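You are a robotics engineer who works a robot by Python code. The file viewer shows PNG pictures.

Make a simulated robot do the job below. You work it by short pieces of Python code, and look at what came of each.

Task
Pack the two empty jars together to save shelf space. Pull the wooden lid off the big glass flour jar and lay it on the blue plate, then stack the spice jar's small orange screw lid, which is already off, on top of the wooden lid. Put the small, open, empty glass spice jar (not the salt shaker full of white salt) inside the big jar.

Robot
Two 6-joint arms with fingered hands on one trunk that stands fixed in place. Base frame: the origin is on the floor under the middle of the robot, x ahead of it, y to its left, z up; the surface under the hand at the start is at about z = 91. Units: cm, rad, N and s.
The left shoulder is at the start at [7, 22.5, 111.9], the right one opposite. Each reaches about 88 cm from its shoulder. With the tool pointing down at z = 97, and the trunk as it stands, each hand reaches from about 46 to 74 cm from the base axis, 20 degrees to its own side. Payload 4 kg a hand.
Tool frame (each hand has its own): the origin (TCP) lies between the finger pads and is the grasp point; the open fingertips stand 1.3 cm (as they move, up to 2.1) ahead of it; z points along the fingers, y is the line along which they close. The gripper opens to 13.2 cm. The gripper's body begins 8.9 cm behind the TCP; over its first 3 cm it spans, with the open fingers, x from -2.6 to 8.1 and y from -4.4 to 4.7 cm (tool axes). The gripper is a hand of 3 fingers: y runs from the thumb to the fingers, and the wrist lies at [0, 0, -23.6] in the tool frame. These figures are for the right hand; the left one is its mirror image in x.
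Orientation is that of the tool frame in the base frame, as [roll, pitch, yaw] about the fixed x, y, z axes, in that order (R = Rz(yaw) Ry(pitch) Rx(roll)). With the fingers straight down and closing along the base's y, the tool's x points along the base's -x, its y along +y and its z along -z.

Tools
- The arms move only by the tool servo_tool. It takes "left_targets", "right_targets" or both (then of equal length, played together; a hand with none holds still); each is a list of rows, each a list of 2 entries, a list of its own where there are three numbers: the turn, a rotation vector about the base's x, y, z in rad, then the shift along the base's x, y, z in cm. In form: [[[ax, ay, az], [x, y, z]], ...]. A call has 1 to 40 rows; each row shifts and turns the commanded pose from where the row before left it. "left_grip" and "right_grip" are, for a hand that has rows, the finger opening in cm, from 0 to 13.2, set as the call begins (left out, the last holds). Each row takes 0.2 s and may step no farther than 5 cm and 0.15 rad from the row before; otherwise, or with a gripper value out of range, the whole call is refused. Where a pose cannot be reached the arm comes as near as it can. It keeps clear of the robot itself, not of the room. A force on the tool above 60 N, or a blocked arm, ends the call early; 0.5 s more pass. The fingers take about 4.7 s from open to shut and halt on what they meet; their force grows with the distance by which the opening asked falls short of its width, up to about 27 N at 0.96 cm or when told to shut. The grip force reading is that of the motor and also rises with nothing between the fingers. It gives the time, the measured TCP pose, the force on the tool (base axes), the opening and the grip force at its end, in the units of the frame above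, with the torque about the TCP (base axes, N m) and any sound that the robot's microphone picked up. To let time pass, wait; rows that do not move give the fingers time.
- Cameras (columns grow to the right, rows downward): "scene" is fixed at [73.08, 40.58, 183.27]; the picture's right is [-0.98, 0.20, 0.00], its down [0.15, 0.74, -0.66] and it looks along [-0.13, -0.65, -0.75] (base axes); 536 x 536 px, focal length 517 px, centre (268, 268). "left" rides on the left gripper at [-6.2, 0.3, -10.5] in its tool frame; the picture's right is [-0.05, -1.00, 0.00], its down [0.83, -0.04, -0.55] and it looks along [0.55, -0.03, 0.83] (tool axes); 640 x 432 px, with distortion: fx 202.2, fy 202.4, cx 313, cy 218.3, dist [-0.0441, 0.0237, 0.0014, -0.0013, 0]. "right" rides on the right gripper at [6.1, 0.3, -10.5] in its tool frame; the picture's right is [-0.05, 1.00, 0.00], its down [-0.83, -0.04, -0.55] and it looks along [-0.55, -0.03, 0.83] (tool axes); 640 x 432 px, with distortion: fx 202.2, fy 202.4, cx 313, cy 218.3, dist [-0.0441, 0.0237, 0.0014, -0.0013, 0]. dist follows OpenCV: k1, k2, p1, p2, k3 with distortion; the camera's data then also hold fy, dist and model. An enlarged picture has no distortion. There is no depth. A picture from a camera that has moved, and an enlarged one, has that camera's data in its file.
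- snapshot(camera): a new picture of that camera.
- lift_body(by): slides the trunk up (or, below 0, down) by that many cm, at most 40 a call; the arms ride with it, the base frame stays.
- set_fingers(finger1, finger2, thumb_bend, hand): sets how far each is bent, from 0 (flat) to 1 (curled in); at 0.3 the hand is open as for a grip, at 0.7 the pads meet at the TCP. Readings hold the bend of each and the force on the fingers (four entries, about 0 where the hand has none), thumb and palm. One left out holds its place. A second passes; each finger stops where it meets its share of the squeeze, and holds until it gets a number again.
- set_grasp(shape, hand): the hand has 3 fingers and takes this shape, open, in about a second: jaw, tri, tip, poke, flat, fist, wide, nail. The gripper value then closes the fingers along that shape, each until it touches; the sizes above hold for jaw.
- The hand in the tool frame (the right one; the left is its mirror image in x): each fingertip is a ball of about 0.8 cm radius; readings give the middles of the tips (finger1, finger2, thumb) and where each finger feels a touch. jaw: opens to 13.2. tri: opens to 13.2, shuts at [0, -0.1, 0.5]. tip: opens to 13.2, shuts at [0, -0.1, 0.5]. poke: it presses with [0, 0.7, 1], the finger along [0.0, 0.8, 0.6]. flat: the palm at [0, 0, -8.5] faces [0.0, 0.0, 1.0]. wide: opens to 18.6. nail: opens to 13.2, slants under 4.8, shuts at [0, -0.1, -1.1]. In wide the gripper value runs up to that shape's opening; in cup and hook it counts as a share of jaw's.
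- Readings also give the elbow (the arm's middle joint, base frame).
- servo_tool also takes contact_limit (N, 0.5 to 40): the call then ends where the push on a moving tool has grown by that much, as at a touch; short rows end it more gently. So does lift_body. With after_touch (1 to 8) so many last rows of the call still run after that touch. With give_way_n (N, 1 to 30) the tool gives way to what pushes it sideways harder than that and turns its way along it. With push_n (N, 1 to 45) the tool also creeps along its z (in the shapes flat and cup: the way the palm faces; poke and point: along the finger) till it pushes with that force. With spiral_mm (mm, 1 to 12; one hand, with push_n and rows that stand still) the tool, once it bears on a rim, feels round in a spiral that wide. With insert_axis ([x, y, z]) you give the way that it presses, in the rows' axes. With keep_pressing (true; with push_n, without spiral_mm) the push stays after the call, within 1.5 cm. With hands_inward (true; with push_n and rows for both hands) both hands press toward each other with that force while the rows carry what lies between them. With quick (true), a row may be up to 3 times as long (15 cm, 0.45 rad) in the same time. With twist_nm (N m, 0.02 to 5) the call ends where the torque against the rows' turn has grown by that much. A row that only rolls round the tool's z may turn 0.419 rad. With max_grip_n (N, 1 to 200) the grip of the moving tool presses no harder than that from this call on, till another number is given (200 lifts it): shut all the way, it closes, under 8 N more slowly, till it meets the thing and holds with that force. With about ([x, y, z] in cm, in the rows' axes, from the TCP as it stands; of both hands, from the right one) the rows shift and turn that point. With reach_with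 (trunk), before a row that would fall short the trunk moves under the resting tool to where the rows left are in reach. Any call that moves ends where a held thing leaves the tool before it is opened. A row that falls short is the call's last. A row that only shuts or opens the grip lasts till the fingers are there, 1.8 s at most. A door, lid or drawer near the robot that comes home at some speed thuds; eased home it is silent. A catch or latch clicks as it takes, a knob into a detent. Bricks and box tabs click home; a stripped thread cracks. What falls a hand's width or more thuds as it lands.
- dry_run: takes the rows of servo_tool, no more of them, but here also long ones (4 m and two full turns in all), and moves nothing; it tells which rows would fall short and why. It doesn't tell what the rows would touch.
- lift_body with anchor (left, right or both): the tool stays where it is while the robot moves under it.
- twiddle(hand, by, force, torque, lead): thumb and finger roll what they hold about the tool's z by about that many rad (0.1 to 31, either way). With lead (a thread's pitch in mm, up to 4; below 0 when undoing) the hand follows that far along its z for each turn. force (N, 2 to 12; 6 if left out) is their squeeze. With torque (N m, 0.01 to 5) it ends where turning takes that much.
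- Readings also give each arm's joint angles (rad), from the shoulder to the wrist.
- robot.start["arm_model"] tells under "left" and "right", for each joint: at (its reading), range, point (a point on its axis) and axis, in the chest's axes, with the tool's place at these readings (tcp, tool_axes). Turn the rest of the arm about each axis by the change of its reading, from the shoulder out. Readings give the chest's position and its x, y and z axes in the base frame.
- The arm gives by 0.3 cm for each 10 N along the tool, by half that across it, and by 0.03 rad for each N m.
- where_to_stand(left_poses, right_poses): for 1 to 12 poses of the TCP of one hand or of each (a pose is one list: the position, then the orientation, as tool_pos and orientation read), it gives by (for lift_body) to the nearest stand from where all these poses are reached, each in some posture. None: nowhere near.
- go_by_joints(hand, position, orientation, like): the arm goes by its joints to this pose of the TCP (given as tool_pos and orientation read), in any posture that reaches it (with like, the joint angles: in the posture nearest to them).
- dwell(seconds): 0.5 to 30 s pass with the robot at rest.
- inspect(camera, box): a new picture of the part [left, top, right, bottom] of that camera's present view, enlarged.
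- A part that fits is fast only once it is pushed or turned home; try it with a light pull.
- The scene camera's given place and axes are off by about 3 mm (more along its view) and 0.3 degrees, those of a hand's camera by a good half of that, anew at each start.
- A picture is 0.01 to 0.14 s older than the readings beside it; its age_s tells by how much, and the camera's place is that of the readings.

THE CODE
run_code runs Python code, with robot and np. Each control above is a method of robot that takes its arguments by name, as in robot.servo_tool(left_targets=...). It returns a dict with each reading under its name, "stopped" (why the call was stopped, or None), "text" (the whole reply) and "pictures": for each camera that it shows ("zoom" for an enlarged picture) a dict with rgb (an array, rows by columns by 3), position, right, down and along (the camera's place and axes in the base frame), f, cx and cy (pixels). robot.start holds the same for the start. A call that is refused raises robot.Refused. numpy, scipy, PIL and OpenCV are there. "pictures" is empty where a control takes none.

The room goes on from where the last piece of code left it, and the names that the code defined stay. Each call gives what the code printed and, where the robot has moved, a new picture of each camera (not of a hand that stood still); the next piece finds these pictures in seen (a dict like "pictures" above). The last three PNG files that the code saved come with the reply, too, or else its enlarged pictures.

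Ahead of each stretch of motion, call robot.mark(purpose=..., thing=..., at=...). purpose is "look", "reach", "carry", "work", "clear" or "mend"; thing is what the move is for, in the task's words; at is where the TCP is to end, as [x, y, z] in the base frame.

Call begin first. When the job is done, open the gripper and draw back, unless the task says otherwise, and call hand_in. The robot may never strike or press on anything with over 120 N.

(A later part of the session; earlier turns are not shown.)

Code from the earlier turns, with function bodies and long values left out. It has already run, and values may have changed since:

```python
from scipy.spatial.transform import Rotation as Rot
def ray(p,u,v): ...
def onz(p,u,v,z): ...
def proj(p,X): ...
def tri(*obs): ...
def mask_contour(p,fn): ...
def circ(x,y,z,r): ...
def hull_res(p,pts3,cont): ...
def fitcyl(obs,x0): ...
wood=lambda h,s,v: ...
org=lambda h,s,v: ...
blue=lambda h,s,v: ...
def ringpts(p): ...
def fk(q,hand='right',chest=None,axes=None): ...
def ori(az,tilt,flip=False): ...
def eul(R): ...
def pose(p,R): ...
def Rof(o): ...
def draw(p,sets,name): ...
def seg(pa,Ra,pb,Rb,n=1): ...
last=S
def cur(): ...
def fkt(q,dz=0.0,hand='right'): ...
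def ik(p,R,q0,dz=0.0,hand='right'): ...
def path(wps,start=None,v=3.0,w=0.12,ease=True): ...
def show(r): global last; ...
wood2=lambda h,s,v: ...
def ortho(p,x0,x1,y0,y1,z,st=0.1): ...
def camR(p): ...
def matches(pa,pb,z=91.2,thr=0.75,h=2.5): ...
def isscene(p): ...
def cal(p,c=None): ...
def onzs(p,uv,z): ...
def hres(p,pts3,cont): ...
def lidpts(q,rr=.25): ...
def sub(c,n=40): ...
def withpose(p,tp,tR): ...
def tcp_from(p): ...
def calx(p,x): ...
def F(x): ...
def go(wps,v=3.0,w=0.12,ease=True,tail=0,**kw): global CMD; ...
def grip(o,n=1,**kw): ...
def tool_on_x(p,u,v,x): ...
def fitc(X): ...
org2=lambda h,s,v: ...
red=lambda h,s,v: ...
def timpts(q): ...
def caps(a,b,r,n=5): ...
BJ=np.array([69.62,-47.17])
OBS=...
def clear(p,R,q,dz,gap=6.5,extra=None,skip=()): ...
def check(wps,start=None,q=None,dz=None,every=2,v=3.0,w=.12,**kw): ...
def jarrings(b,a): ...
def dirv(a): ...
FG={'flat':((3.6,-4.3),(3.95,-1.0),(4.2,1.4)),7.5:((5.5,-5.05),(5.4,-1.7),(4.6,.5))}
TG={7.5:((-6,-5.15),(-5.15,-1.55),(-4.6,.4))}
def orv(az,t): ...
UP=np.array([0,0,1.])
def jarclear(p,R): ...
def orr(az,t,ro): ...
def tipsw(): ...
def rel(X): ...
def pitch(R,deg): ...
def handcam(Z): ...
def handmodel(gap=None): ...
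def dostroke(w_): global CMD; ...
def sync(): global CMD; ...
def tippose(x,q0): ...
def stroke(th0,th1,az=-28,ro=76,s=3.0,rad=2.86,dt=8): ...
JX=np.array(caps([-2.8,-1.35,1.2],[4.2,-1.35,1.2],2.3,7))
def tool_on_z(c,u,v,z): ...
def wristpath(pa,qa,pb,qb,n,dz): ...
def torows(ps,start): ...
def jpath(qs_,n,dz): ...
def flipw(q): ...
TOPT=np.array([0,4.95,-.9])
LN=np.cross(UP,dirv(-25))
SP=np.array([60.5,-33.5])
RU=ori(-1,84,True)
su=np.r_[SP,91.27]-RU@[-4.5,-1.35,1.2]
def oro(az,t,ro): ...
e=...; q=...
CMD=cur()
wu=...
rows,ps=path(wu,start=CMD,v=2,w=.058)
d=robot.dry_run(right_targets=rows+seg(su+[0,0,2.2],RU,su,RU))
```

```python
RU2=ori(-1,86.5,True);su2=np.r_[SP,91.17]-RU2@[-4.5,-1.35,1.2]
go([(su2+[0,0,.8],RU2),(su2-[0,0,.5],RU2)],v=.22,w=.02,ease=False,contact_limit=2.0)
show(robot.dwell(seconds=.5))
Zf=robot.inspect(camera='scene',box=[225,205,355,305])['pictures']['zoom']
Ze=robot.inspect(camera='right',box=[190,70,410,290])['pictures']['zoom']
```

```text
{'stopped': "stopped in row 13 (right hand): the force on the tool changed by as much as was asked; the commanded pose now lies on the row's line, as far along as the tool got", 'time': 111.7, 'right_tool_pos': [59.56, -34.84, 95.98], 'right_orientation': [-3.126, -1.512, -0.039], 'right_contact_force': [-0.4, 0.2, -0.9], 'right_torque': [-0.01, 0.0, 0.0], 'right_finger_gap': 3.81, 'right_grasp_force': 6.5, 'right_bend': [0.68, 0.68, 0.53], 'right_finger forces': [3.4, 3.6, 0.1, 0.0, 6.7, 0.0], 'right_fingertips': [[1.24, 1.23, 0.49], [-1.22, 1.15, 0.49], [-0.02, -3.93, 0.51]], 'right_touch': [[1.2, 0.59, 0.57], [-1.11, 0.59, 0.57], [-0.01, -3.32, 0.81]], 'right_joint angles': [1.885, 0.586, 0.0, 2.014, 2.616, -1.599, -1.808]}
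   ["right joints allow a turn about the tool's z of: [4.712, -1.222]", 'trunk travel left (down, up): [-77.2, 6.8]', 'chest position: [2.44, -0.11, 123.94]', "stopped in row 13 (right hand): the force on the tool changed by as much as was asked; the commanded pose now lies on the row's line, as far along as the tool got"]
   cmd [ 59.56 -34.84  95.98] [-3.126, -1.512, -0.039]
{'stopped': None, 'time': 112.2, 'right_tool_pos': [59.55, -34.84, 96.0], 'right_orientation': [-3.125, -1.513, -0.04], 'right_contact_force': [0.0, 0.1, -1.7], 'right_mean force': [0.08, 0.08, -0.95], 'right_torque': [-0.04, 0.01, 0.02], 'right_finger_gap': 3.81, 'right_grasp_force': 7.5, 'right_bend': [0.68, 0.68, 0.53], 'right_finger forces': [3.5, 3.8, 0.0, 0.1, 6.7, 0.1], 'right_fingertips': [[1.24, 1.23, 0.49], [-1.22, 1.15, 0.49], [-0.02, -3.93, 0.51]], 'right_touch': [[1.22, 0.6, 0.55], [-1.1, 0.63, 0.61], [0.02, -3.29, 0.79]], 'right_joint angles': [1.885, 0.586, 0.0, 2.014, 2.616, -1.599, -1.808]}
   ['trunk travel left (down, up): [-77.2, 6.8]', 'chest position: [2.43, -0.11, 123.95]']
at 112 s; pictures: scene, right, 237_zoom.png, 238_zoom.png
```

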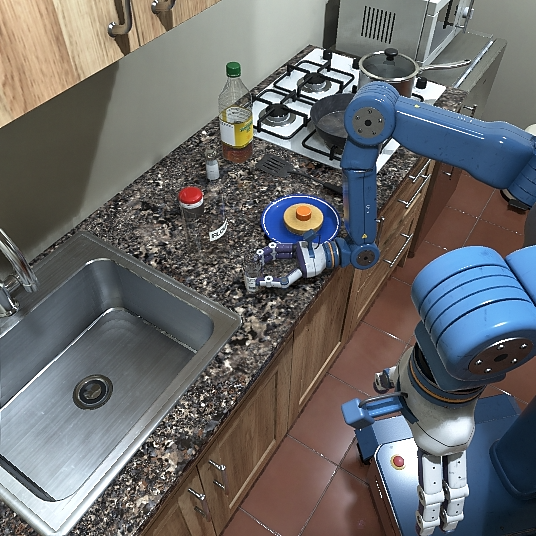

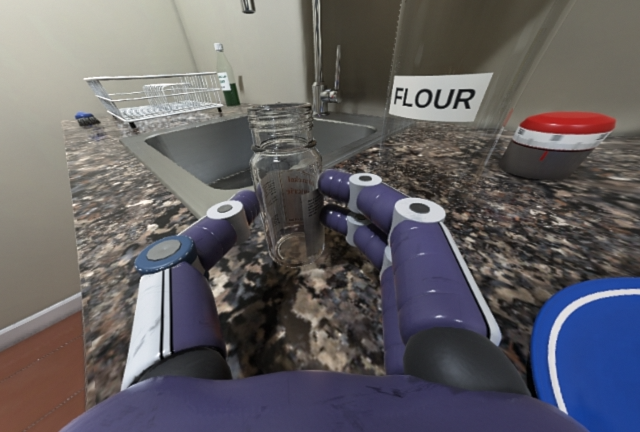

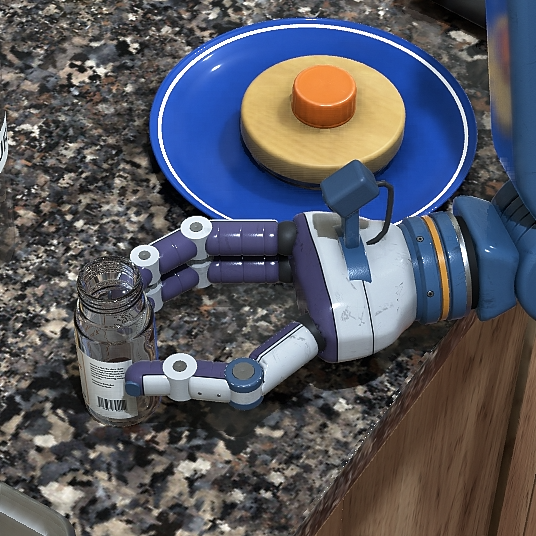

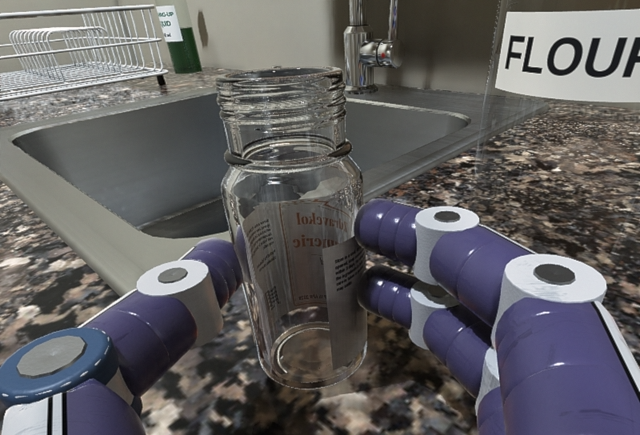

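```python
p,R=CMD
go([(p-[0,0,.18],R)],v=.1,ease=False,tail=3)
if last['right_mean force'][2]>-.5:
    robot.mark(purpose='clear',thing='spice jar',at=[float(x) for x in p+[-4,1.5,3]])
    show(robot.set_fingers(finger1=.3,finger2=.3,thumb_bend=.44,hand='right'))
    Zf=robot.inspect(camera='scene',box=[225,225,315,305])['pictures']['zoom']
    Ze=robot.inspect(camera='right',box=[190,70,410,290])['pictures']['zoom']
```

```text
{'stopped': None, 'time': 113.3, 'right_tool_pos': [59.47, -34.83, 95.94], 'right_orientation': [-3.125, -1.515, -0.04], 'right_contact_force': [0.2, -1.3, 1.5], 'right_mean force': [-0.88, -0.1, 0.74], 'right_torque': [-0.01, -0.03, -0.01], 'right_finger_gap': 3.77, 'right_grasp_force': 7.2, 'right_bend': [0.68, 0.68, 0.53], 'right_finger forces': [3.6, 3.8, 0.0, 0.0, 6.5, 0.0], 'right_fingertips': [[1.24, 1.23, 0.49], [-1.22, 1.15, 0.49], [-0.02, -3.93, 0.51]], 'right_touch': [[1.19, 0.57, 0.6], [-1.15, 0.6, 0.6], [0.03, -3.28, 0.83]], 'right_joint angles': [1.876, 0.583, 0.0, 2.009, 2.618, -1.604, -1.803]}
   ["right joints allow a turn about the tool's z of: [4.712, -1.222]", 'trunk travel left (down, up): [-77.2, 6.8]', 'chest position: [2.37, -0.09, 123.95]']
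   cmd [ 59.56 -34.84  95.8 ] [-3.126, -1.512, -0.039]
{'stopped': None, 'time': 114.6, 'right_tool_pos': [59.52, -34.82, 95.9], 'right_orientation': [-3.118, -1.514, -0.043], 'right_contact_force': [0.1, -0.2, 1.0], 'right_mean force': [-0.34, -0.03, 0.18], 'right_torque': [0.02, -0.01, -0.01], 'right_finger_gap': 7.16, 'right_grasp_force': 0.1, 'right_bend': [0.54, 0.54, 0.45], 'right_finger forces': [0.0, 0.1, 0.0, 0.1, 0.0, 0.0], 'right_fingertips': [[1.23, 3.29, 0.89], [-1.25, 3.31, 1.01], [-0.06, -5.21, 0.4]], 'right_joint angles': [1.876, 0.581, 0.0, 2.007, 2.618, -1.602, -1.803]}
   ['trunk travel left (down, up): [-77.2, 6.8]', 'chest position: [2.41, -0.09, 123.95]']
at 115 s; pictures: scene, right, 242_zoom.png, 243_zoom.png
```

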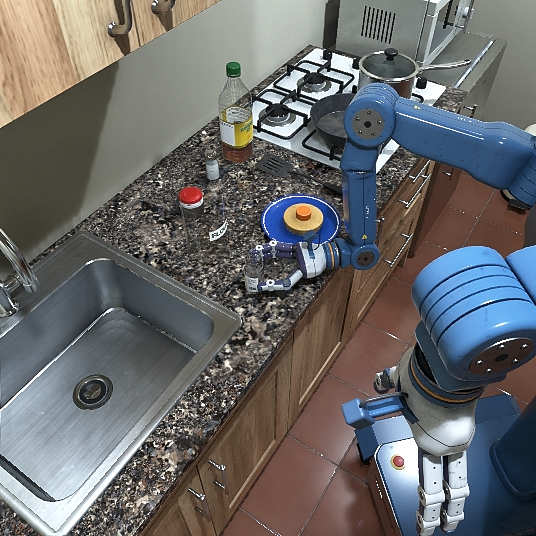

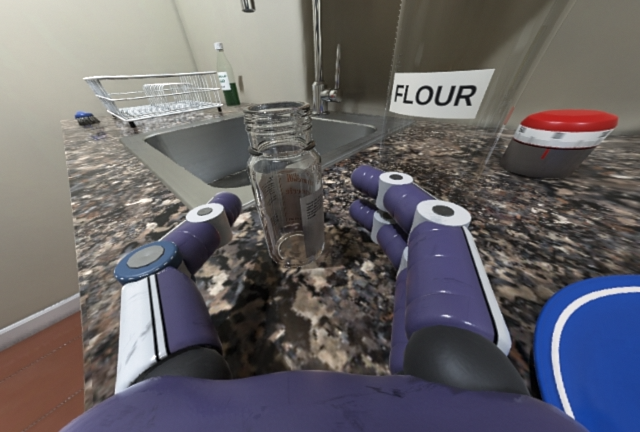

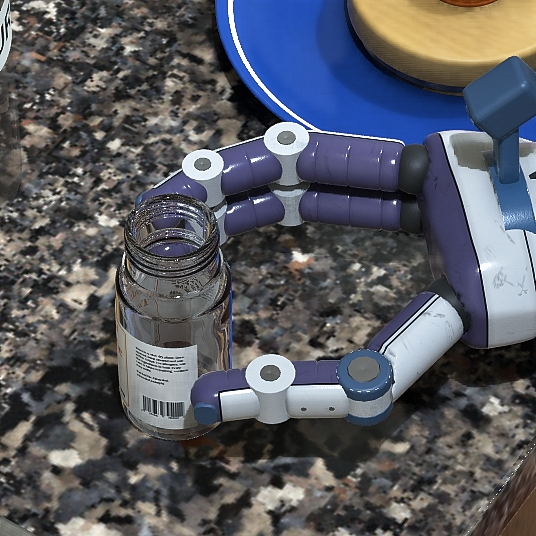

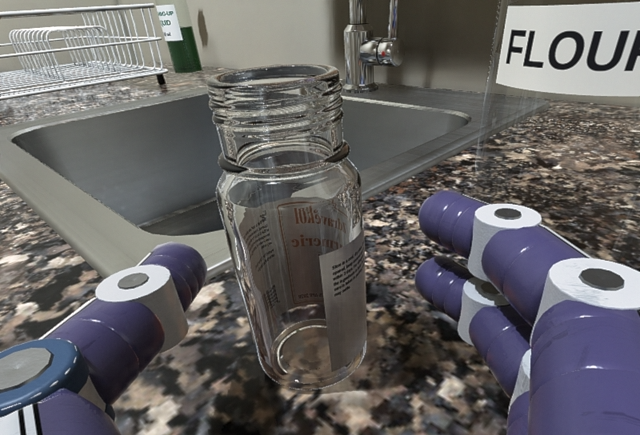

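```python
ce=handcam(Ze)
J2,e=tri((ce,275,79),(cal(Zf),171,225));print('top',J2,e,'base',onz(ce,314,352,91.2))
RF=orv(27,20);fpre=np.r_[J2[:2],J2[2]+6.0]-RF@TOPT
p,R=CMD
wa=[(p+[-3.2,0,1.6],ori(-1,85,True)),(np.array([57,-33,103]),oro(8,81,2)),(np.array([60,-30.5,107]),oro(24,75,9))]
wb=[(np.array([61,-29,108]),oro(43,58,29)),(np.array([61,-30,108]),oro(43,38,50)),(fpre,RF)]
HF,HT=FG['open'],TG[7.5];OBS['spice']=(J2[0],J2[1],2.15,101.0)
r1,q=check(wa,v=2,w=.06,every=2)
HT=TG['flat']
r2,q=check(wb,start=wa[-1],q=q,v=2,w=.06,every=2)
print(robot.dry_run(right_targets=(r1+r2)[:40])['text'],len(r1),len(r2))
```

```text
top [ 60.67 -33.48 101.03] [0.03, 0.03] base [ 60.81 -33.43  91.2 ]
[ 59.11 -34.84  95.9 ] [ 1.88  0.59  0.    2.02  2.61 -1.61 -1.81] 0.0 {'plate': 1.9, 'spice': 0.4}
[ 56.52 -34.84  97.02] [ 1.94  0.72  0.    2.13  2.52 -1.58 -1.92] 0.0 {'plate': 2.6, 'spice': 1.9}
[ 56.62 -33.96 100.68] [ 2.18  0.98  0.    2.22  2.38 -1.27 -2.1 ] 0.0 {'spice': 2.7}
[ 57.16 -32.74 103.55] [ 2.46  1.32  0.    2.25  2.34 -0.82 -2.32] 0.0 {'spice': 3.9}
[ 58.12 -31.7  105.59] [ 2.69  1.57  0.    2.23  2.56 -0.46 -2.65] 0.33 {'spice': 3.2}
[ 59.38 -30.84 106.8 ] [ 2.79  1.57  0.    2.17  2.73 -0.26 -2.75] 0.03 {'spice': 3.3}
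[ 60.  -30.5 107. ] [ 2.69  1.34  0.    2.14  2.22 -0.33 -2.06] 0.0 {'spice': 3.3}
[ 60.04 -30.43 107.04] [ 2.69  1.34  0.    2.13  2.2  -0.31 -2.03] 0.0 {'spice': 3.2}
[ 60.28 -30.02 107.28] [ 2.71  1.27  0.    2.09  1.99 -0.23 -1.7 ] 0.0 {'spice': 2.9}
[ 60.59 -29.55 107.59] [ 2.7   1.17  0.    2.03  1.43 -0.21 -1.  ] 0.0 {'spice': 2.6}
[ 60.86 -29.18 107.86] [ 2.68  1.05  0.    1.97  0.94 -0.27 -0.37] 0.0 {'spice': 2.4}
[ 61. -29. 108.] [ 2.66  0.95  0.    1.9   0.65 -0.35  0.05] 0.0 {'spice': 2.1}
[ 61.   -29.11 108.  ] [ 2.66  0.86  0.    1.86  0.45 -0.4   0.36] 0.0 {'spice': 1.9}
[ 61.   -29.35 108.  ] [ 2.66  0.8   0.    1.83  0.31 -0.42  0.63] 0.0 {'spice': 1.8}
[ 61.   -29.62 108.  ] [ 2.66  0.74  0.    1.82  0.2  -0.44  0.87] 0.0 {'spice': 1.7}
[ 61.   -29.89 108.  ] [ 2.66  0.69  0.    1.8   0.11 -0.46  1.09] 0.0 {'spice': 1.8}
[ 61.03 -30.12 108.  ] [ 2.66  0.64  0.    1.78  0.05 -0.48  1.29] 0.0 {'spice': 1.9}
[ 61.22 -30.31 107.99] [ 2.64  0.6   0.    1.76  0.01 -0.5   1.46] 0.0 {'spice': 2.1}
[ 61.56 -30.5  107.98] [ 2.63  0.55  0.    1.73 -0.01 -0.54  1.62] 0.0 {'spice': 2.3}
[ 62.01 -30.66 107.97] [ 2.61  0.51  0.    1.69 -0.02 -0.57  1.76] 0.0 {'spice': 2.5}
[ 62.56 -30.81 107.95] [ 2.58  0.47  0.    1.65 -0.03 -0.6   1.91] 0.0 {'spice': 2.6}
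[ 63.16 -30.94 107.94] [ 2.56  0.43  0.    1.61 -0.03 -0.63  2.05] 0.0 {'spice': 2.7}
[ 63.81 -31.06 107.92] [ 2.54  0.4   0.    1.58 -0.04 -0.65  2.19] 0.0 {'spice': 2.8}
[ 64.47 -31.15 107.9 ] [ 2.52  0.37  0.    1.55 -0.05 -0.66  2.33] 0.0 {'spice': 2.9}
[ 64.99 -31.22 107.88] [ 2.5   0.35  0.    1.53 -0.07 -0.66  2.45] 0.0 {'spice': 3.0}
[ 65.08 -31.23 107.88] [ 2.5   0.35  0.    1.52 -0.07 -0.66  2.47] 0.0 {'spice': 3.0}
every row is in reach
right fingertips at the last pose, as now bent (base frame): [[62.1, -33.8, 105.8], [60.3, -32.4, 105.4], [65.4, -26.9, 109.7]] 13 36
at 115 s; pictures: scene
```

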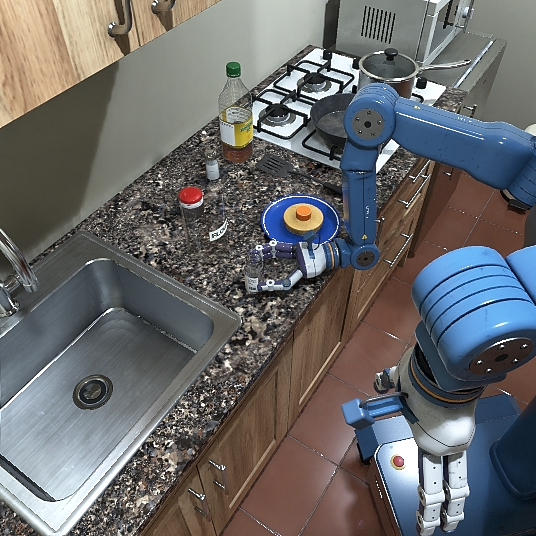

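```python
RF=orv(22,20);fpre=np.r_[J2[:2],J2[2]+6.0]-RF@TOPT
wa=[(p+[-1.8,.5,1.5],ori(-1,85,True)),(np.array([58,-33.5,103]),oro(4,82,1)),(np.array([60,-29.5,106.5]),oro(18,78,6)),(np.array([62.5,-26,107]),oro(30,70,14))]
wb=[(np.array([63.5,-25,107.5]),oro(43,56,32)),(np.array([64,-26.5,108]),oro(41,38,54)),(fpre,RF)]
HF,HT=FG['open'],((-6.3,-5.3),(-5.6,-1.5),(-5.3,.4))
r1,q=check(wa,v=2,w=.07,every=2)
HT=TG['flat']
r2,q=check(wb,start=wa[-1],q=q,v=2,w=.075,every=2)
print(robot.dry_run(right_targets=(r1+r2)[:40])['text'],len(r1),len(r2))
```

```text
[ 59.13 -34.74  96.03] [ 1.89  0.59  0.    2.03  2.61 -1.6  -1.82] 0.0 {'plate': 2.1, 'spice': 1.1}
[ 57.77 -34.16  98.33] [ 2.01  0.71  0.    2.14  2.55 -1.52 -1.93] 0.0 {'plate': 4.3, 'spice': 2.2}
[ 57.94 -33.68 102.28] [ 2.24  0.95  0.    2.23  2.44 -1.23 -2.1 ] 0.0 {'spice': 3.0}
[ 58.74 -31.86 105.15] [ 2.46  1.16  0.    2.25  2.39 -0.88 -2.2 ] 0.0 {'spice': 3.4}
[ 59.98 -29.54 106.49] [ 2.52  1.1   0.    2.2   2.31 -0.72 -2.03] 0.0 {'spice': 2.8}
[ 61.3  -27.52 106.88] [ 2.52  0.96  0.    2.14  2.18 -0.62 -1.74] 0.0 {'spice': 2.8}
[ 62.33 -26.2  107.  ] [ 2.52  0.85  0.    2.08  2.05 -0.56 -1.47] 0.0 {'spice': 3.0}
[ 62.5 -26.  107. ] [ 2.51  0.83  0.    2.06  2.02 -0.56 -1.42] 0.0 {'spice': 3.0}
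[ 62.56 -25.92 107.02] [ 2.52  0.82  0.    2.06  1.99 -0.54 -1.37] 0.0 {'spice': 3.0}
[ 62.87 -25.5  107.17] [ 2.54  0.78  0.    2.    1.76 -0.46 -1.04] 0.0 {'spice': 3.0}
[ 63.27 -25.1  107.36] [ 2.54  0.71  0.    1.92  1.39 -0.43 -0.52] 0.0 {'spice': 3.0}
[ 63.58 -25.03 107.57] [ 2.54  0.64  0.    1.84  1.05 -0.43 -0.03] 0.0 {'spice': 3.0}
[ 63.73 -25.35 107.76] [ 2.56  0.58  0.    1.81  0.81 -0.43  0.36] 0.0 {'spice': 2.4}
[ 63.84 -25.82 107.91] [ 2.57  0.53  0.    1.78  0.62 -0.43  0.71] 0.0 {'spice': 1.8}
[ 63.96 -26.37 108.  ] [ 2.57  0.48  0.    1.75  0.46 -0.44  1.03] 0.0 {'spice': 1.6}
[ 64.14 -26.98 108.  ] [ 2.57  0.45  0.    1.72  0.33 -0.46  1.31] 0.0 {'spice': 1.7}
[ 64.33 -27.67 108.  ] [ 2.56  0.42  0.    1.68  0.22 -0.5   1.56] 0.0 {'spice': 1.9}
[ 64.51 -28.41 107.99] [ 2.55  0.39  0.    1.64  0.14 -0.54  1.79] 0.0 {'spice': 2.2}
[ 64.71 -29.19 107.97] [ 2.54  0.38  0.    1.61  0.07 -0.57  2.01] 0.0 {'spice': 2.4}
[ 64.9  -30.01 107.95] [ 2.52  0.36  0.    1.57  0.   -0.61  2.21] 0.0 {'spice': 2.7}
[ 65.09 -30.85 107.92] [ 2.51  0.35  0.    1.55 -0.05 -0.63  2.41] 0.0 {'spice': 2.9}
[ 65.24 -31.51 107.89] [ 2.51  0.34  0.    1.53 -0.1  -0.64  2.56] 0.0 {'spice': 3.0}
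[ 65.26 -31.62 107.88] [ 2.51  0.34  0.    1.53 -0.11 -0.64  2.58] 0.0 {'spice': 3.0}
every row is in reach
right fingertips at the last pose, as now bent (base frame): [[63.2, -33.6, 105.8], [62.2, -31.4, 105.6], [69.7, -29.1, 109.3]] 14 28
at 115 s; pictures: scene
```

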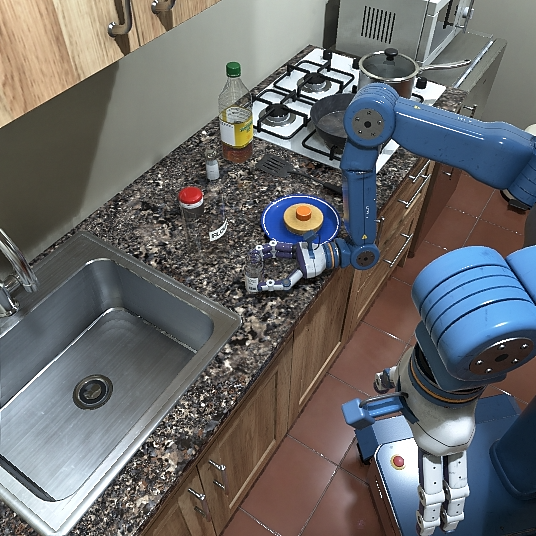

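```python
wa=[(p+[-1.8,.5,1.5],ori(-1,85,True)),(np.array([58,-33.5,103]),oro(4,82,1)),(np.array([60,-29.3,107]),oro(18,78,6)),(np.array([62.5,-25.8,108]),oro(30,70,14))]
wb=[(np.array([63.5,-24.8,109]),oro(43,56,32)),(np.array([64,-26.5,109.5]),oro(41,38,54)),(fpre,RF)]
robot.mark(purpose='clear',thing='spice jar',at=[float(x) for x in wa[-1][0]])
r=go(wa,v=2,w=.07)
if not r['stopped']:
    robot.mark(purpose='reach',thing='spice jar',at=[float(x) for x in fpre-[0,0,6]])
    show(robot.set_fingers(thumb_bend=.88,hand='right'))
    go(wb,v=2,w=.075,tail=1)
    Zf=robot.inspect(camera='scene',box=[200,175,320,305])['pictures']['zoom']
    Ze=robot.inspect(camera='right',box=[230,110,530,310])['pictures']['zoom']
```

```text
{'stopped': None, 'time': 118.4, 'right_tool_pos': [62.37, -25.81, 107.91], 'right_orientation': [-2.546, -1.153, -0.109], 'right_contact_force': [0.3, 0.6, 0.6], 'right_torque': [0.0, 0.02, -0.02], 'right_finger_gap': 10.69, 'right_grasp_force': 0.1, 'right_bend': [0.3, 0.3, 0.42], 'right_finger forces': [0.0, 0.0, 0.0, 0.0, 0.0, 0.1], 'right_fingertips': [[1.24, 7.4, 0.51], [-1.22, 7.47, 0.5], [0.0, -4.74, 0.26]], 'right_joint angles': [2.546, 0.84, 0.0, 2.075, 2.014, -0.538, -1.415]}
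   ["right joints allow a turn about the tool's z of: [4.189, -1.745]", 'trunk travel left (down, up): [-77.2, 6.8]', 'chest position: [2.4, -0.1, 123.95]']
   cmd [ 62.5 -25.8 108. ] [-2.555, -1.148, -0.106]
{'stopped': None, 'time': 119.6, 'right_tool_pos': [62.39, -25.78, 107.88], 'right_orientation': [-2.546, -1.153, -0.109], 'right_contact_force': [0.3, 0.4, 0.8], 'right_mean force': [0.03, -0.06, 0.09], 'right_torque': [0.01, 0.02, -0.02], 'right_finger_gap': 8.02, 'right_grasp_force': 0.0, 'right_bend': [0.3, 0.3, 0.59], 'right_finger forces': [0.0, 0.0, 0.0, 0.0, 0.0, 0.1], 'right_fingertips': [[1.24, 7.4, 0.51], [-1.22, 7.47, 0.5], [-0.02, -2.05, 0.0]], 'right_joint angles': [2.545, 0.838, 0.0, 2.075, 2.016, -0.539, -1.414]}
   ['trunk travel left (down, up): [-77.2, 6.8]', 'chest position: [2.4, -0.09, 123.95]']
{'stopped': None, 'time': 125.9, 'right_tool_pos': [65.37, -31.65, 107.64], 'right_orientation': [-2.79, -0.001, -1.185], 'right_contact_force': [-0.6, -0.5, -0.3], 'right_torque': [0.04, -0.02, -0.03], 'right_finger_gap': 4.59, 'right_grasp_force': 0.0, 'right_bend': [0.3, 0.3, 0.88], 'right_finger forces': [0.0, 0.0, 0.0, 0.0, 0.0, 0.1], 'right_fingertips': [[1.24, 7.4, 0.51], [-1.22, 7.47, 0.5], [0.06, 1.77, -1.48]], 'right_joint angles': [2.505, 0.342, 0.0, 1.531, -0.105, -0.639, 2.578]}
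   ["right joints allow a turn about the tool's z of: [0.349, -5.411]", 'trunk travel left (down, up): [-77.2, 6.8]', 'chest position: [2.41, -0.1, 123.95]']
   cmd [ 65.26 -31.62 107.88] [-2.793, 0.0, -1.187]
at 126 s; pictures: scene, right, 252_zoom.png, 253_zoom.png
```

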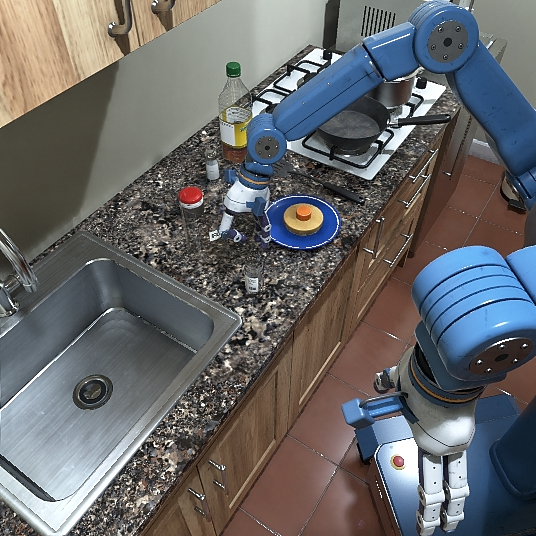

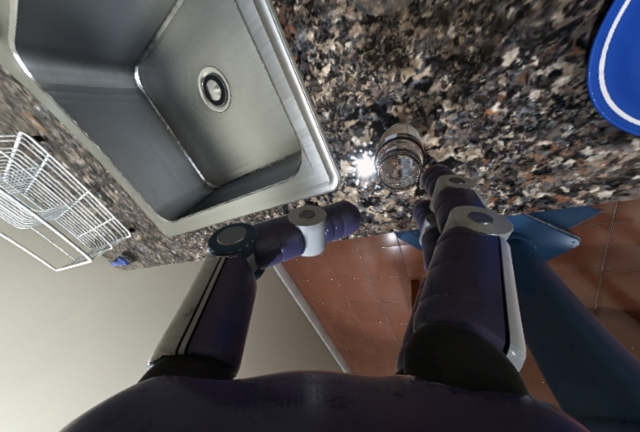

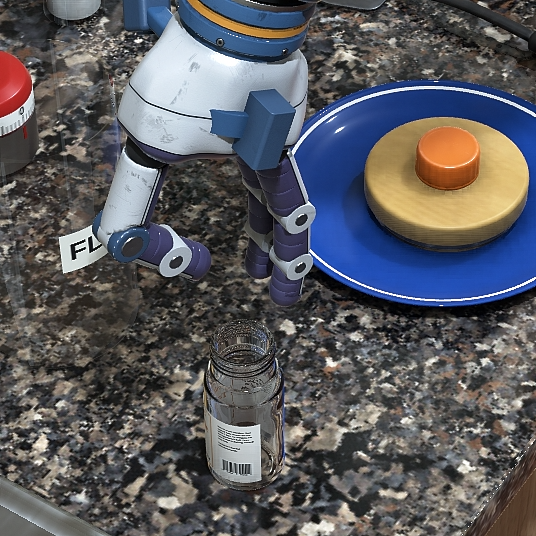

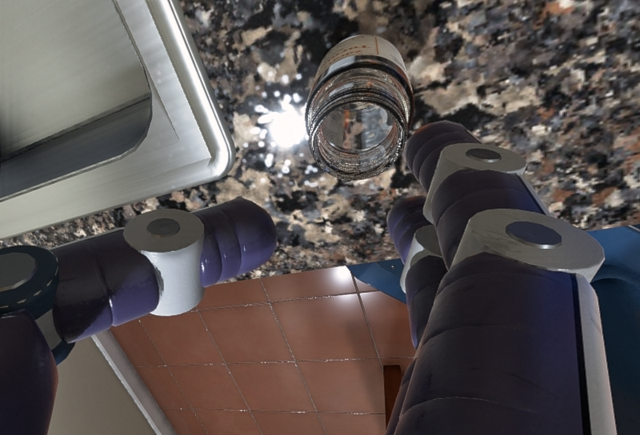

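```python
P13=dict(seen);print([tool_on_x(P13['right'],*a,b) for a,b in (((231,236),1.1),((307,214),.85))])
ce=handcam(Ze);print('mouth',onz(ce,358,136,101.0))
show(robot.set_grasp(shape='flat',hand='right'))
show(robot.set_fingers(finger1=.22,finger2=.22,hand='right'))
```

```text
[array([ 1.1 , -3.22, -4.03]), array([ 0.85, -0.15, -2.2 ])]
mouth [ 60.87 -33.58 101.  ]
{'stopped': None, 'time': 126.8, 'right_tool_pos': [65.36, -31.66, 107.66], 'right_orientation': [-2.788, -0.002, -1.183], 'right_contact_force': [-0.3, -0.5, -0.2], 'right_torque': [0.02, -0.01, 0.0], 'right_finger_gap': 0.03, 'right_grasp_force': 0.1, 'right_bend': [0.52, 0.52, 0.16], 'right_finger forces': [0.0, 0.0, 0.0, 0.0, 0.0, 0.0], 'right_fingertips': [[1.17, 3.22, 1.56], [-1.26, 3.2, 1.59], [-0.07, 3.03, -0.33]], 'right_joint angles': [2.505, 0.342, 0.0, 1.531, -0.105, -0.639, 2.576]}
   ['trunk travel left (down, up): [-77.2, 6.8]', 'chest position: [2.4, -0.09, 123.95]']
{'stopped': None, 'time': 128.1, 'right_tool_pos': [65.36, -31.66, 107.66], 'right_orientation': [-2.788, -0.002, -1.183], 'right_contact_force': [-0.5, 0.4, -0.1], 'right_mean force': [-0.08, -0.19, -0.07], 'right_torque': [-0.02, 0.02, 0.0], 'right_finger_gap': 1.31, 'right_grasp_force': 0.1, 'right_bend': [0.43, 0.42, 0.19], 'right_finger forces': [0.1, 0.0, 0.0, 0.0, 0.0, 0.1], 'right_fingertips': [[1.24, 5.04, 1.42], [-1.15, 5.09, 1.27], [0.07, 3.6, -0.82]], 'right_joint angles': [2.505, 0.342, 0.0, 1.531, -0.105, -0.639, 2.576]}
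   ['trunk travel left (down, up): [-77.2, 6.8]', 'chest position: [2.4, -0.09, 123.95]']
at 128 s; pictures: scene, right
```

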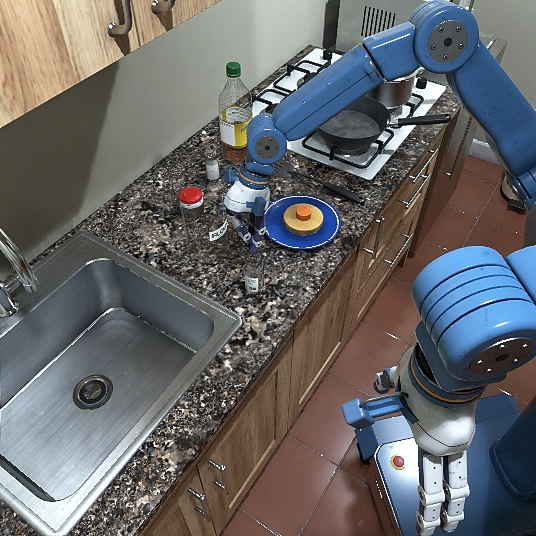

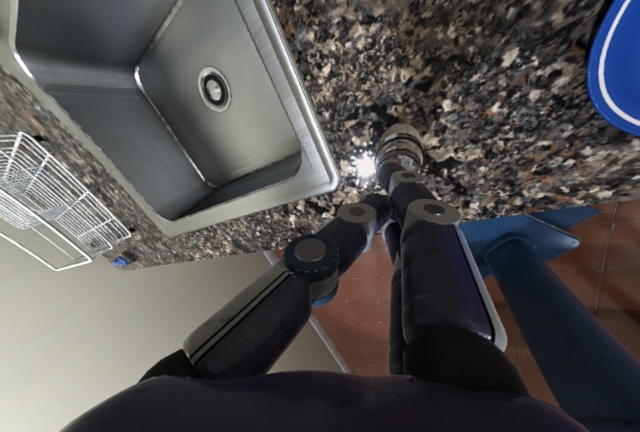

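```python
show(robot.dwell(seconds=1.8))
P14=robot.snapshot(camera='right')['pictures']['right']
Zf=robot.inspect(camera='scene',box=[200,175,320,305])['pictures']['zoom']
```

```text
{'stopped': None, 'time': 129.9, 'right_tool_pos': [65.36, -31.66, 107.66], 'right_orientation': [-2.788, -0.002, -1.183], 'right_contact_force': [0.6, -0.5, 0.1], 'right_mean force': [0.04, 0.2, 0.14], 'right_torque': [-0.03, 0.0, -0.05], 'right_finger_gap': 2.28, 'right_grasp_force': 0.0, 'right_bend': [0.33, 0.3, 0.19], 'right_finger forces': [0.0, 0.0, 0.0, 0.0, 0.1, 0.0], 'right_fingertips': [[1.31, 6.73, 0.93], [-1.17, 7.29, 0.59], [0.07, 3.6, -0.82]], 'right_joint angles': [2.505, 0.342, 0.0, 1.531, -0.105, -0.639, 2.576]}
   ['trunk travel left (down, up): [-77.2, 6.8]', 'chest position: [2.4, -0.09, 123.95]']
at 130 s; pictures: scene, right, 260_zoom.png
```

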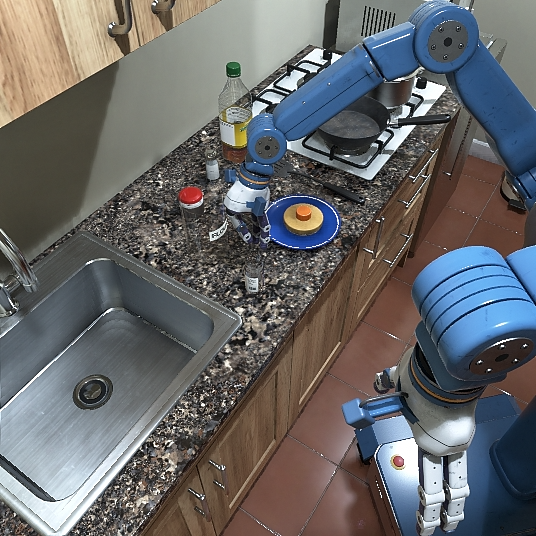

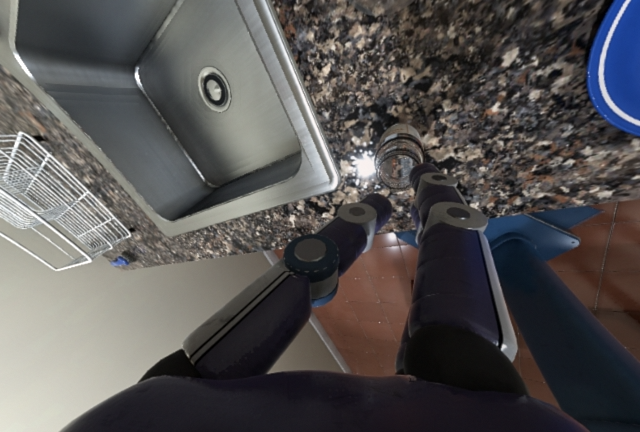

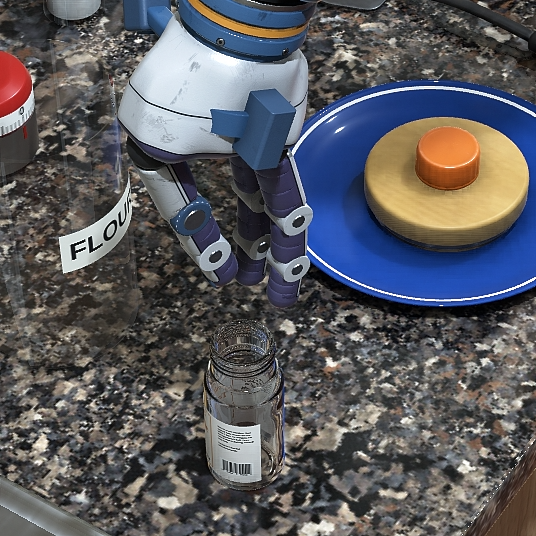

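```python
TK,TD=[tool_on_x(P14,*a,b) for a,b in (((309,249),1.1),((356,211),.85))];print(TK,TD)
def wv(a):
    a=np.radians(a);return np.array([0,np.cos(a),-np.sin(a)]),np.array([0,np.sin(a),np.cos(a)])
AL=18;W_,V_=wv(AL);TT=np.array([0,3.6,-.82]);TOPT=TT+2.55*W_-.65*V_
RF=orv(18,AL);J2=np.array([60.78,-33.5,101.0])
fg=J2-RF@TOPT
robot.mark(purpose='reach',thing='spice jar',at=[float(x) for x in fg])
show(robot.set_fingers(finger1=.1,finger2=.1,hand='right'))
sync()
go([(fg+[0,0,4.3]-.3*(RF@W_),RF)],v=.25,w=.02,tail=2)
Ze=robot.inspect(camera='right',box=[320,110,560,270])['pictures']['zoom']
Zf=robot.inspect(camera='scene',box=[210,200,310,305])['pictures']['zoom']
print(tipsw())
```

```text
[ 1.1   0.   -4.99] [ 0.85  2.24 -2.12]
{'stopped': None, 'time': 131.2, 'right_tool_pos': [65.36, -31.66, 107.66], 'right_orientation': [-2.788, -0.002, -1.183], 'right_contact_force': [0.0, 0.2, 0.2], 'right_mean force': [-0.06, -0.12, -0.11], 'right_torque': [0.01, 0.03, 0.0], 'right_finger_gap': 4.08, 'right_grasp_force': 0.0, 'right_bend': [0.14, 0.08, 0.22], 'right_finger forces': [0.1, 0.0, 0.0, 0.1, 0.0, 0.1], 'right_fingertips': [[1.25, 9.14, -0.35], [-1.21, 9.53, -0.58], [0.07, 3.6, -0.82]], 'right_joint angles': [2.505, 0.342, 0.0, 1.531, -0.105, -0.639, 2.576]}
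   ['trunk travel left (down, up): [-77.2, 6.8]', 'chest position: [2.4, -0.09, 123.95]']
sync [ 0.01 -0.03 -0.16]
{'stopped': None, 'time': 134.9, 'right_tool_pos': [67.19, -31.58, 105.1], 'right_orientation': [-2.824, -0.001, -1.253], 'right_contact_force': [-0.1, -0.3, 0.1], 'right_mean force': [0.47, 0.0, -0.18], 'right_torque': [0.01, -0.02, -0.01], 'right_finger_gap': 4.39, 'right_grasp_force': 0.1, 'right_bend': [0.11, 0.1, 0.23], 'right_finger forces': [0.1, 0.1, 0.0, 0.1, 0.1, 0.0], 'right_fingertips': [[1.2, 9.44, -0.63], [-1.08, 9.48, -0.6], [-0.04, 3.72, -0.9]], 'right_joint angles': [2.4, 0.291, 0.0, 1.442, -0.079, -0.644, 2.646]}
   ["right joints allow a turn about the tool's z of: [0.349, -5.585]", 'trunk travel left (down, up): [-77.2, 6.8]', 'chest position: [2.42, -0.08, 123.95]']
   cmd [ 66.99 -31.48 104.98] [-2.827, 0.0, -1.257]
[[ 58.86 -35.59 102.75]
 [ 58.12 -33.43 102.71]
 [ 63.55 -32.73 104.79]]
at 135 s; pictures: scene, right, 265_zoom.png, 266_zoom.png
```

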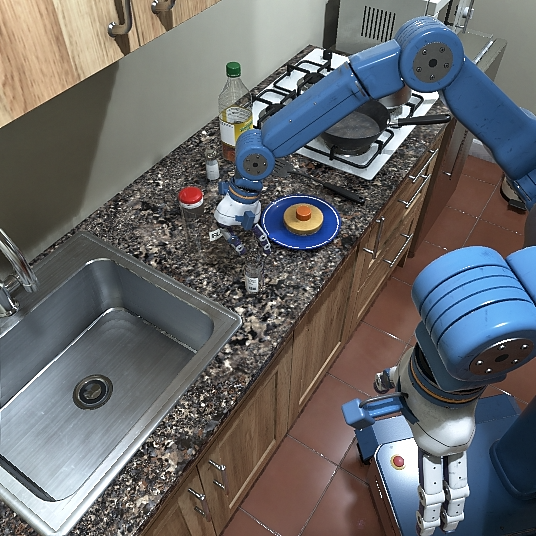

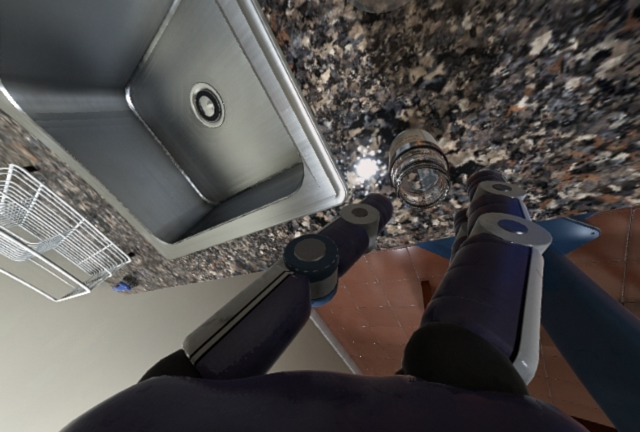

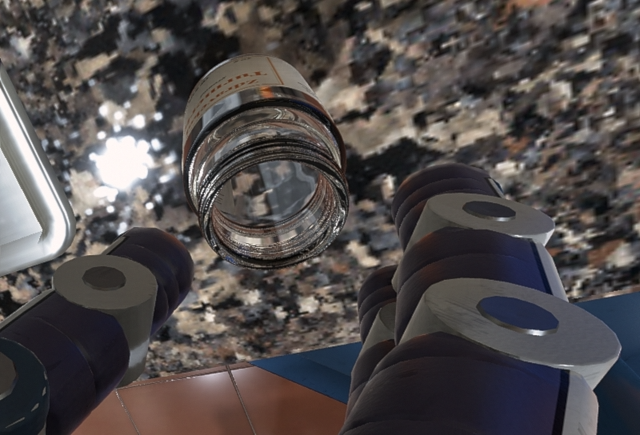

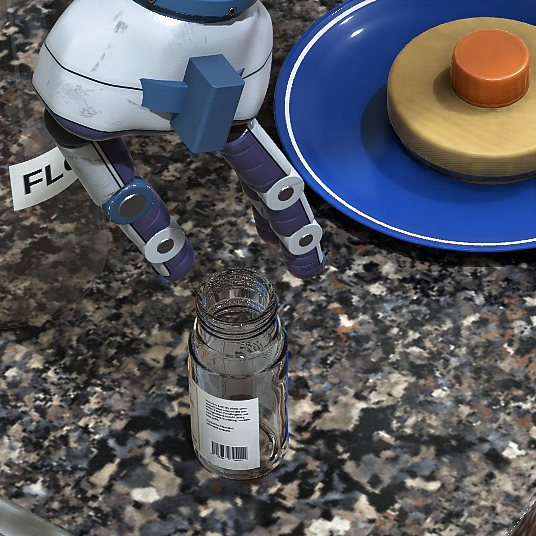

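```python
p,R=cur();ce=cal(withpose(Ze,p,R))
X=onzs(ce,[(200,215),(347,205),(270,268),(280,151),(220,251),(325,248),(222,170),(330,168)],101.0);print(fitc(X))
J2=np.r_[fitc(X)[0][:2],101.0];TT=np.array([0,3.7,-.88])
want=J2-2.55*(RF@W_)-[0,0,.68];dl=want-(p+R@TT);print('shift',dl)
assert np.linalg.norm(dl[:2])<1
fg=CMD[0]+dl
r=go([(fg+[0,0,.8]-.25*(RF@W_),RF),(fg,RF)],v=.9)
print(tipsw())
Ze=robot.inspect(camera='right',box=[320,110,560,270])['pictures']['zoom']
Zf=robot.inspect(camera='scene',box=[210,210,305,305])['pictures']['zoom']
```

```text
(array([ 61.  , -33.56,   1.62]), np.float64(0.0663076394307931))
shift [-0.16 -0.01 -4.46]
{'stopped': None, 'time': 136.9, 'right_tool_pos': [66.83, -31.78, 100.65], 'right_orientation': [-2.824, 0.001, -1.253], 'right_contact_force': [0.8, 0.2, 0.5], 'right_torque': [0.01, -0.05, 0.02], 'right_finger_gap': 4.4, 'right_grasp_force': 0.0, 'right_bend': [0.11, 0.1, 0.23], 'right_finger forces': [0.0, 0.1, 0.0, 0.1, 0.0, 0.0], 'right_fingertips': [[1.2, 9.44, -0.63], [-1.08, 9.48, -0.6], [0.0, 3.6, -0.81]], 'right_joint angles': [2.325, 0.3, 0.0, 1.461, -0.058, -0.55, 2.616]}
   ["right joints allow a turn about the tool's z of: [0.349, -5.585]", 'trunk travel left (down, up): [-77.2, 6.8]', 'chest position: [2.41, -0.09, 123.95]']
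   cmd [ 66.83 -31.5  100.52] [-2.827, 0.0, -1.257]
[[ 58.5  -35.78  98.3 ]
 [ 57.76 -33.62  98.26]
 [ 63.34 -32.93 100.3 ]]
at 137 s; pictures: scene, right, 269_zoom.png, 270_zoom.png
```

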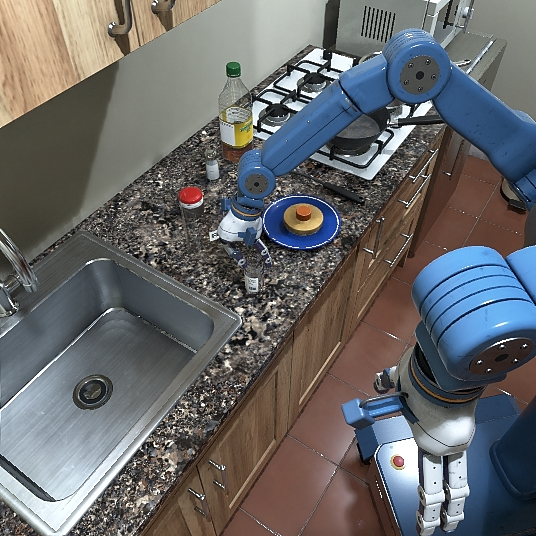

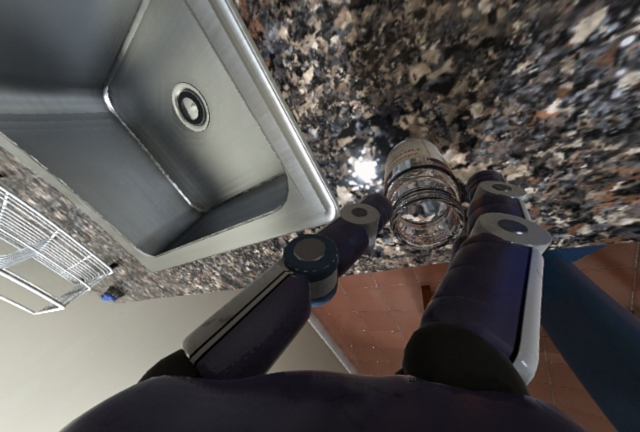

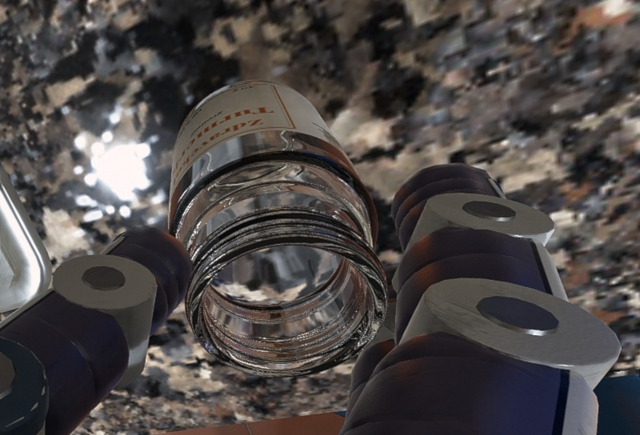

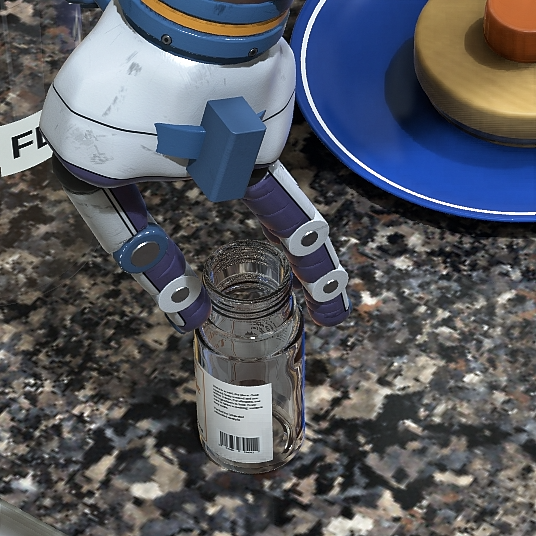

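```python
show(robot.set_fingers(finger1=.33,finger2=.33,hand='right'))
show(robot.dwell(seconds=.5))
print(tipsw())
Ze=robot.inspect(camera='right',box=[320,110,560,270])['pictures']['zoom']
Zf=robot.inspect(camera='scene',box=[210,210,305,305])['pictures']['zoom']
```

```text
{'stopped': None, 'time': 137.9, 'right_tool_pos': [66.79, -31.58, 100.77], 'right_orientation': [-2.826, -0.001, -1.253], 'right_contact_force': [-0.3, 0.1, 1.4], 'right_mean force': [-0.68, -0.02, 0.94], 'right_torque': [-0.01, 0.06, 0.01], 'right_finger_gap': 3.87, 'right_grasp_force': 2.7, 'right_bend': [0.18, 0.17, 0.16], 'right_finger forces': [1.5, 1.6, 0.1, 0.0, 3.0, 0.0], 'right_fingertips': [[1.19, 8.61, -0.14], [-1.19, 8.78, -0.21], [0.04, 3.41, -0.7]], 'right_touch': [[0.78, 8.1, 0.16], [-0.81, 8.27, 0.14], [-0.06, 4.15, -0.88]], 'right_joint angles': [2.325, 0.298, 0.0, 1.459, -0.059, -0.555, 2.62]}
   ['trunk travel left (down, up): [-77.2, 6.8]', 'chest position: [2.38, -0.09, 123.95]']
{'stopped': None, 'time': 138.4, 'right_tool_pos': [66.8, -31.58, 100.77], 'right_orientation': [-2.826, -0.001, -1.253], 'right_contact_force': [-1.4, -0.6, 1.2], 'right_mean force': [-0.31, 0.1, 1.45], 'right_torque': [-0.06, 0.1, -0.01], 'right_finger_gap': 3.88, 'right_grasp_force': 2.9, 'right_bend': [0.18, 0.16, 0.2], 'right_finger forces': [1.7, 1.6, 0.1, 0.1, 3.0, 0.1], 'right_fingertips': [[1.23, 8.67, -0.06], [-1.19, 8.78, -0.21], [-0.01, 3.57, -0.69]], 'right_touch': [[0.76, 8.1, 0.1], [-0.84, 8.29, 0.1], [-0.02, 4.19, -0.93]], 'right_joint angles': [2.325, 0.298, 0.0, 1.459, -0.059, -0.555, 2.62]}
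   ['trunk travel left (down, up): [-77.2, 6.8]', 'chest position: [2.38, -0.08, 123.95]']
[[ 59.34 -35.33  98.14]
 [ 58.44 -33.08  98.24]
 [ 63.37 -32.7  100.32]]
at 138 s; pictures: scene, right, 274_zoom.png, 275_zoom.png
```

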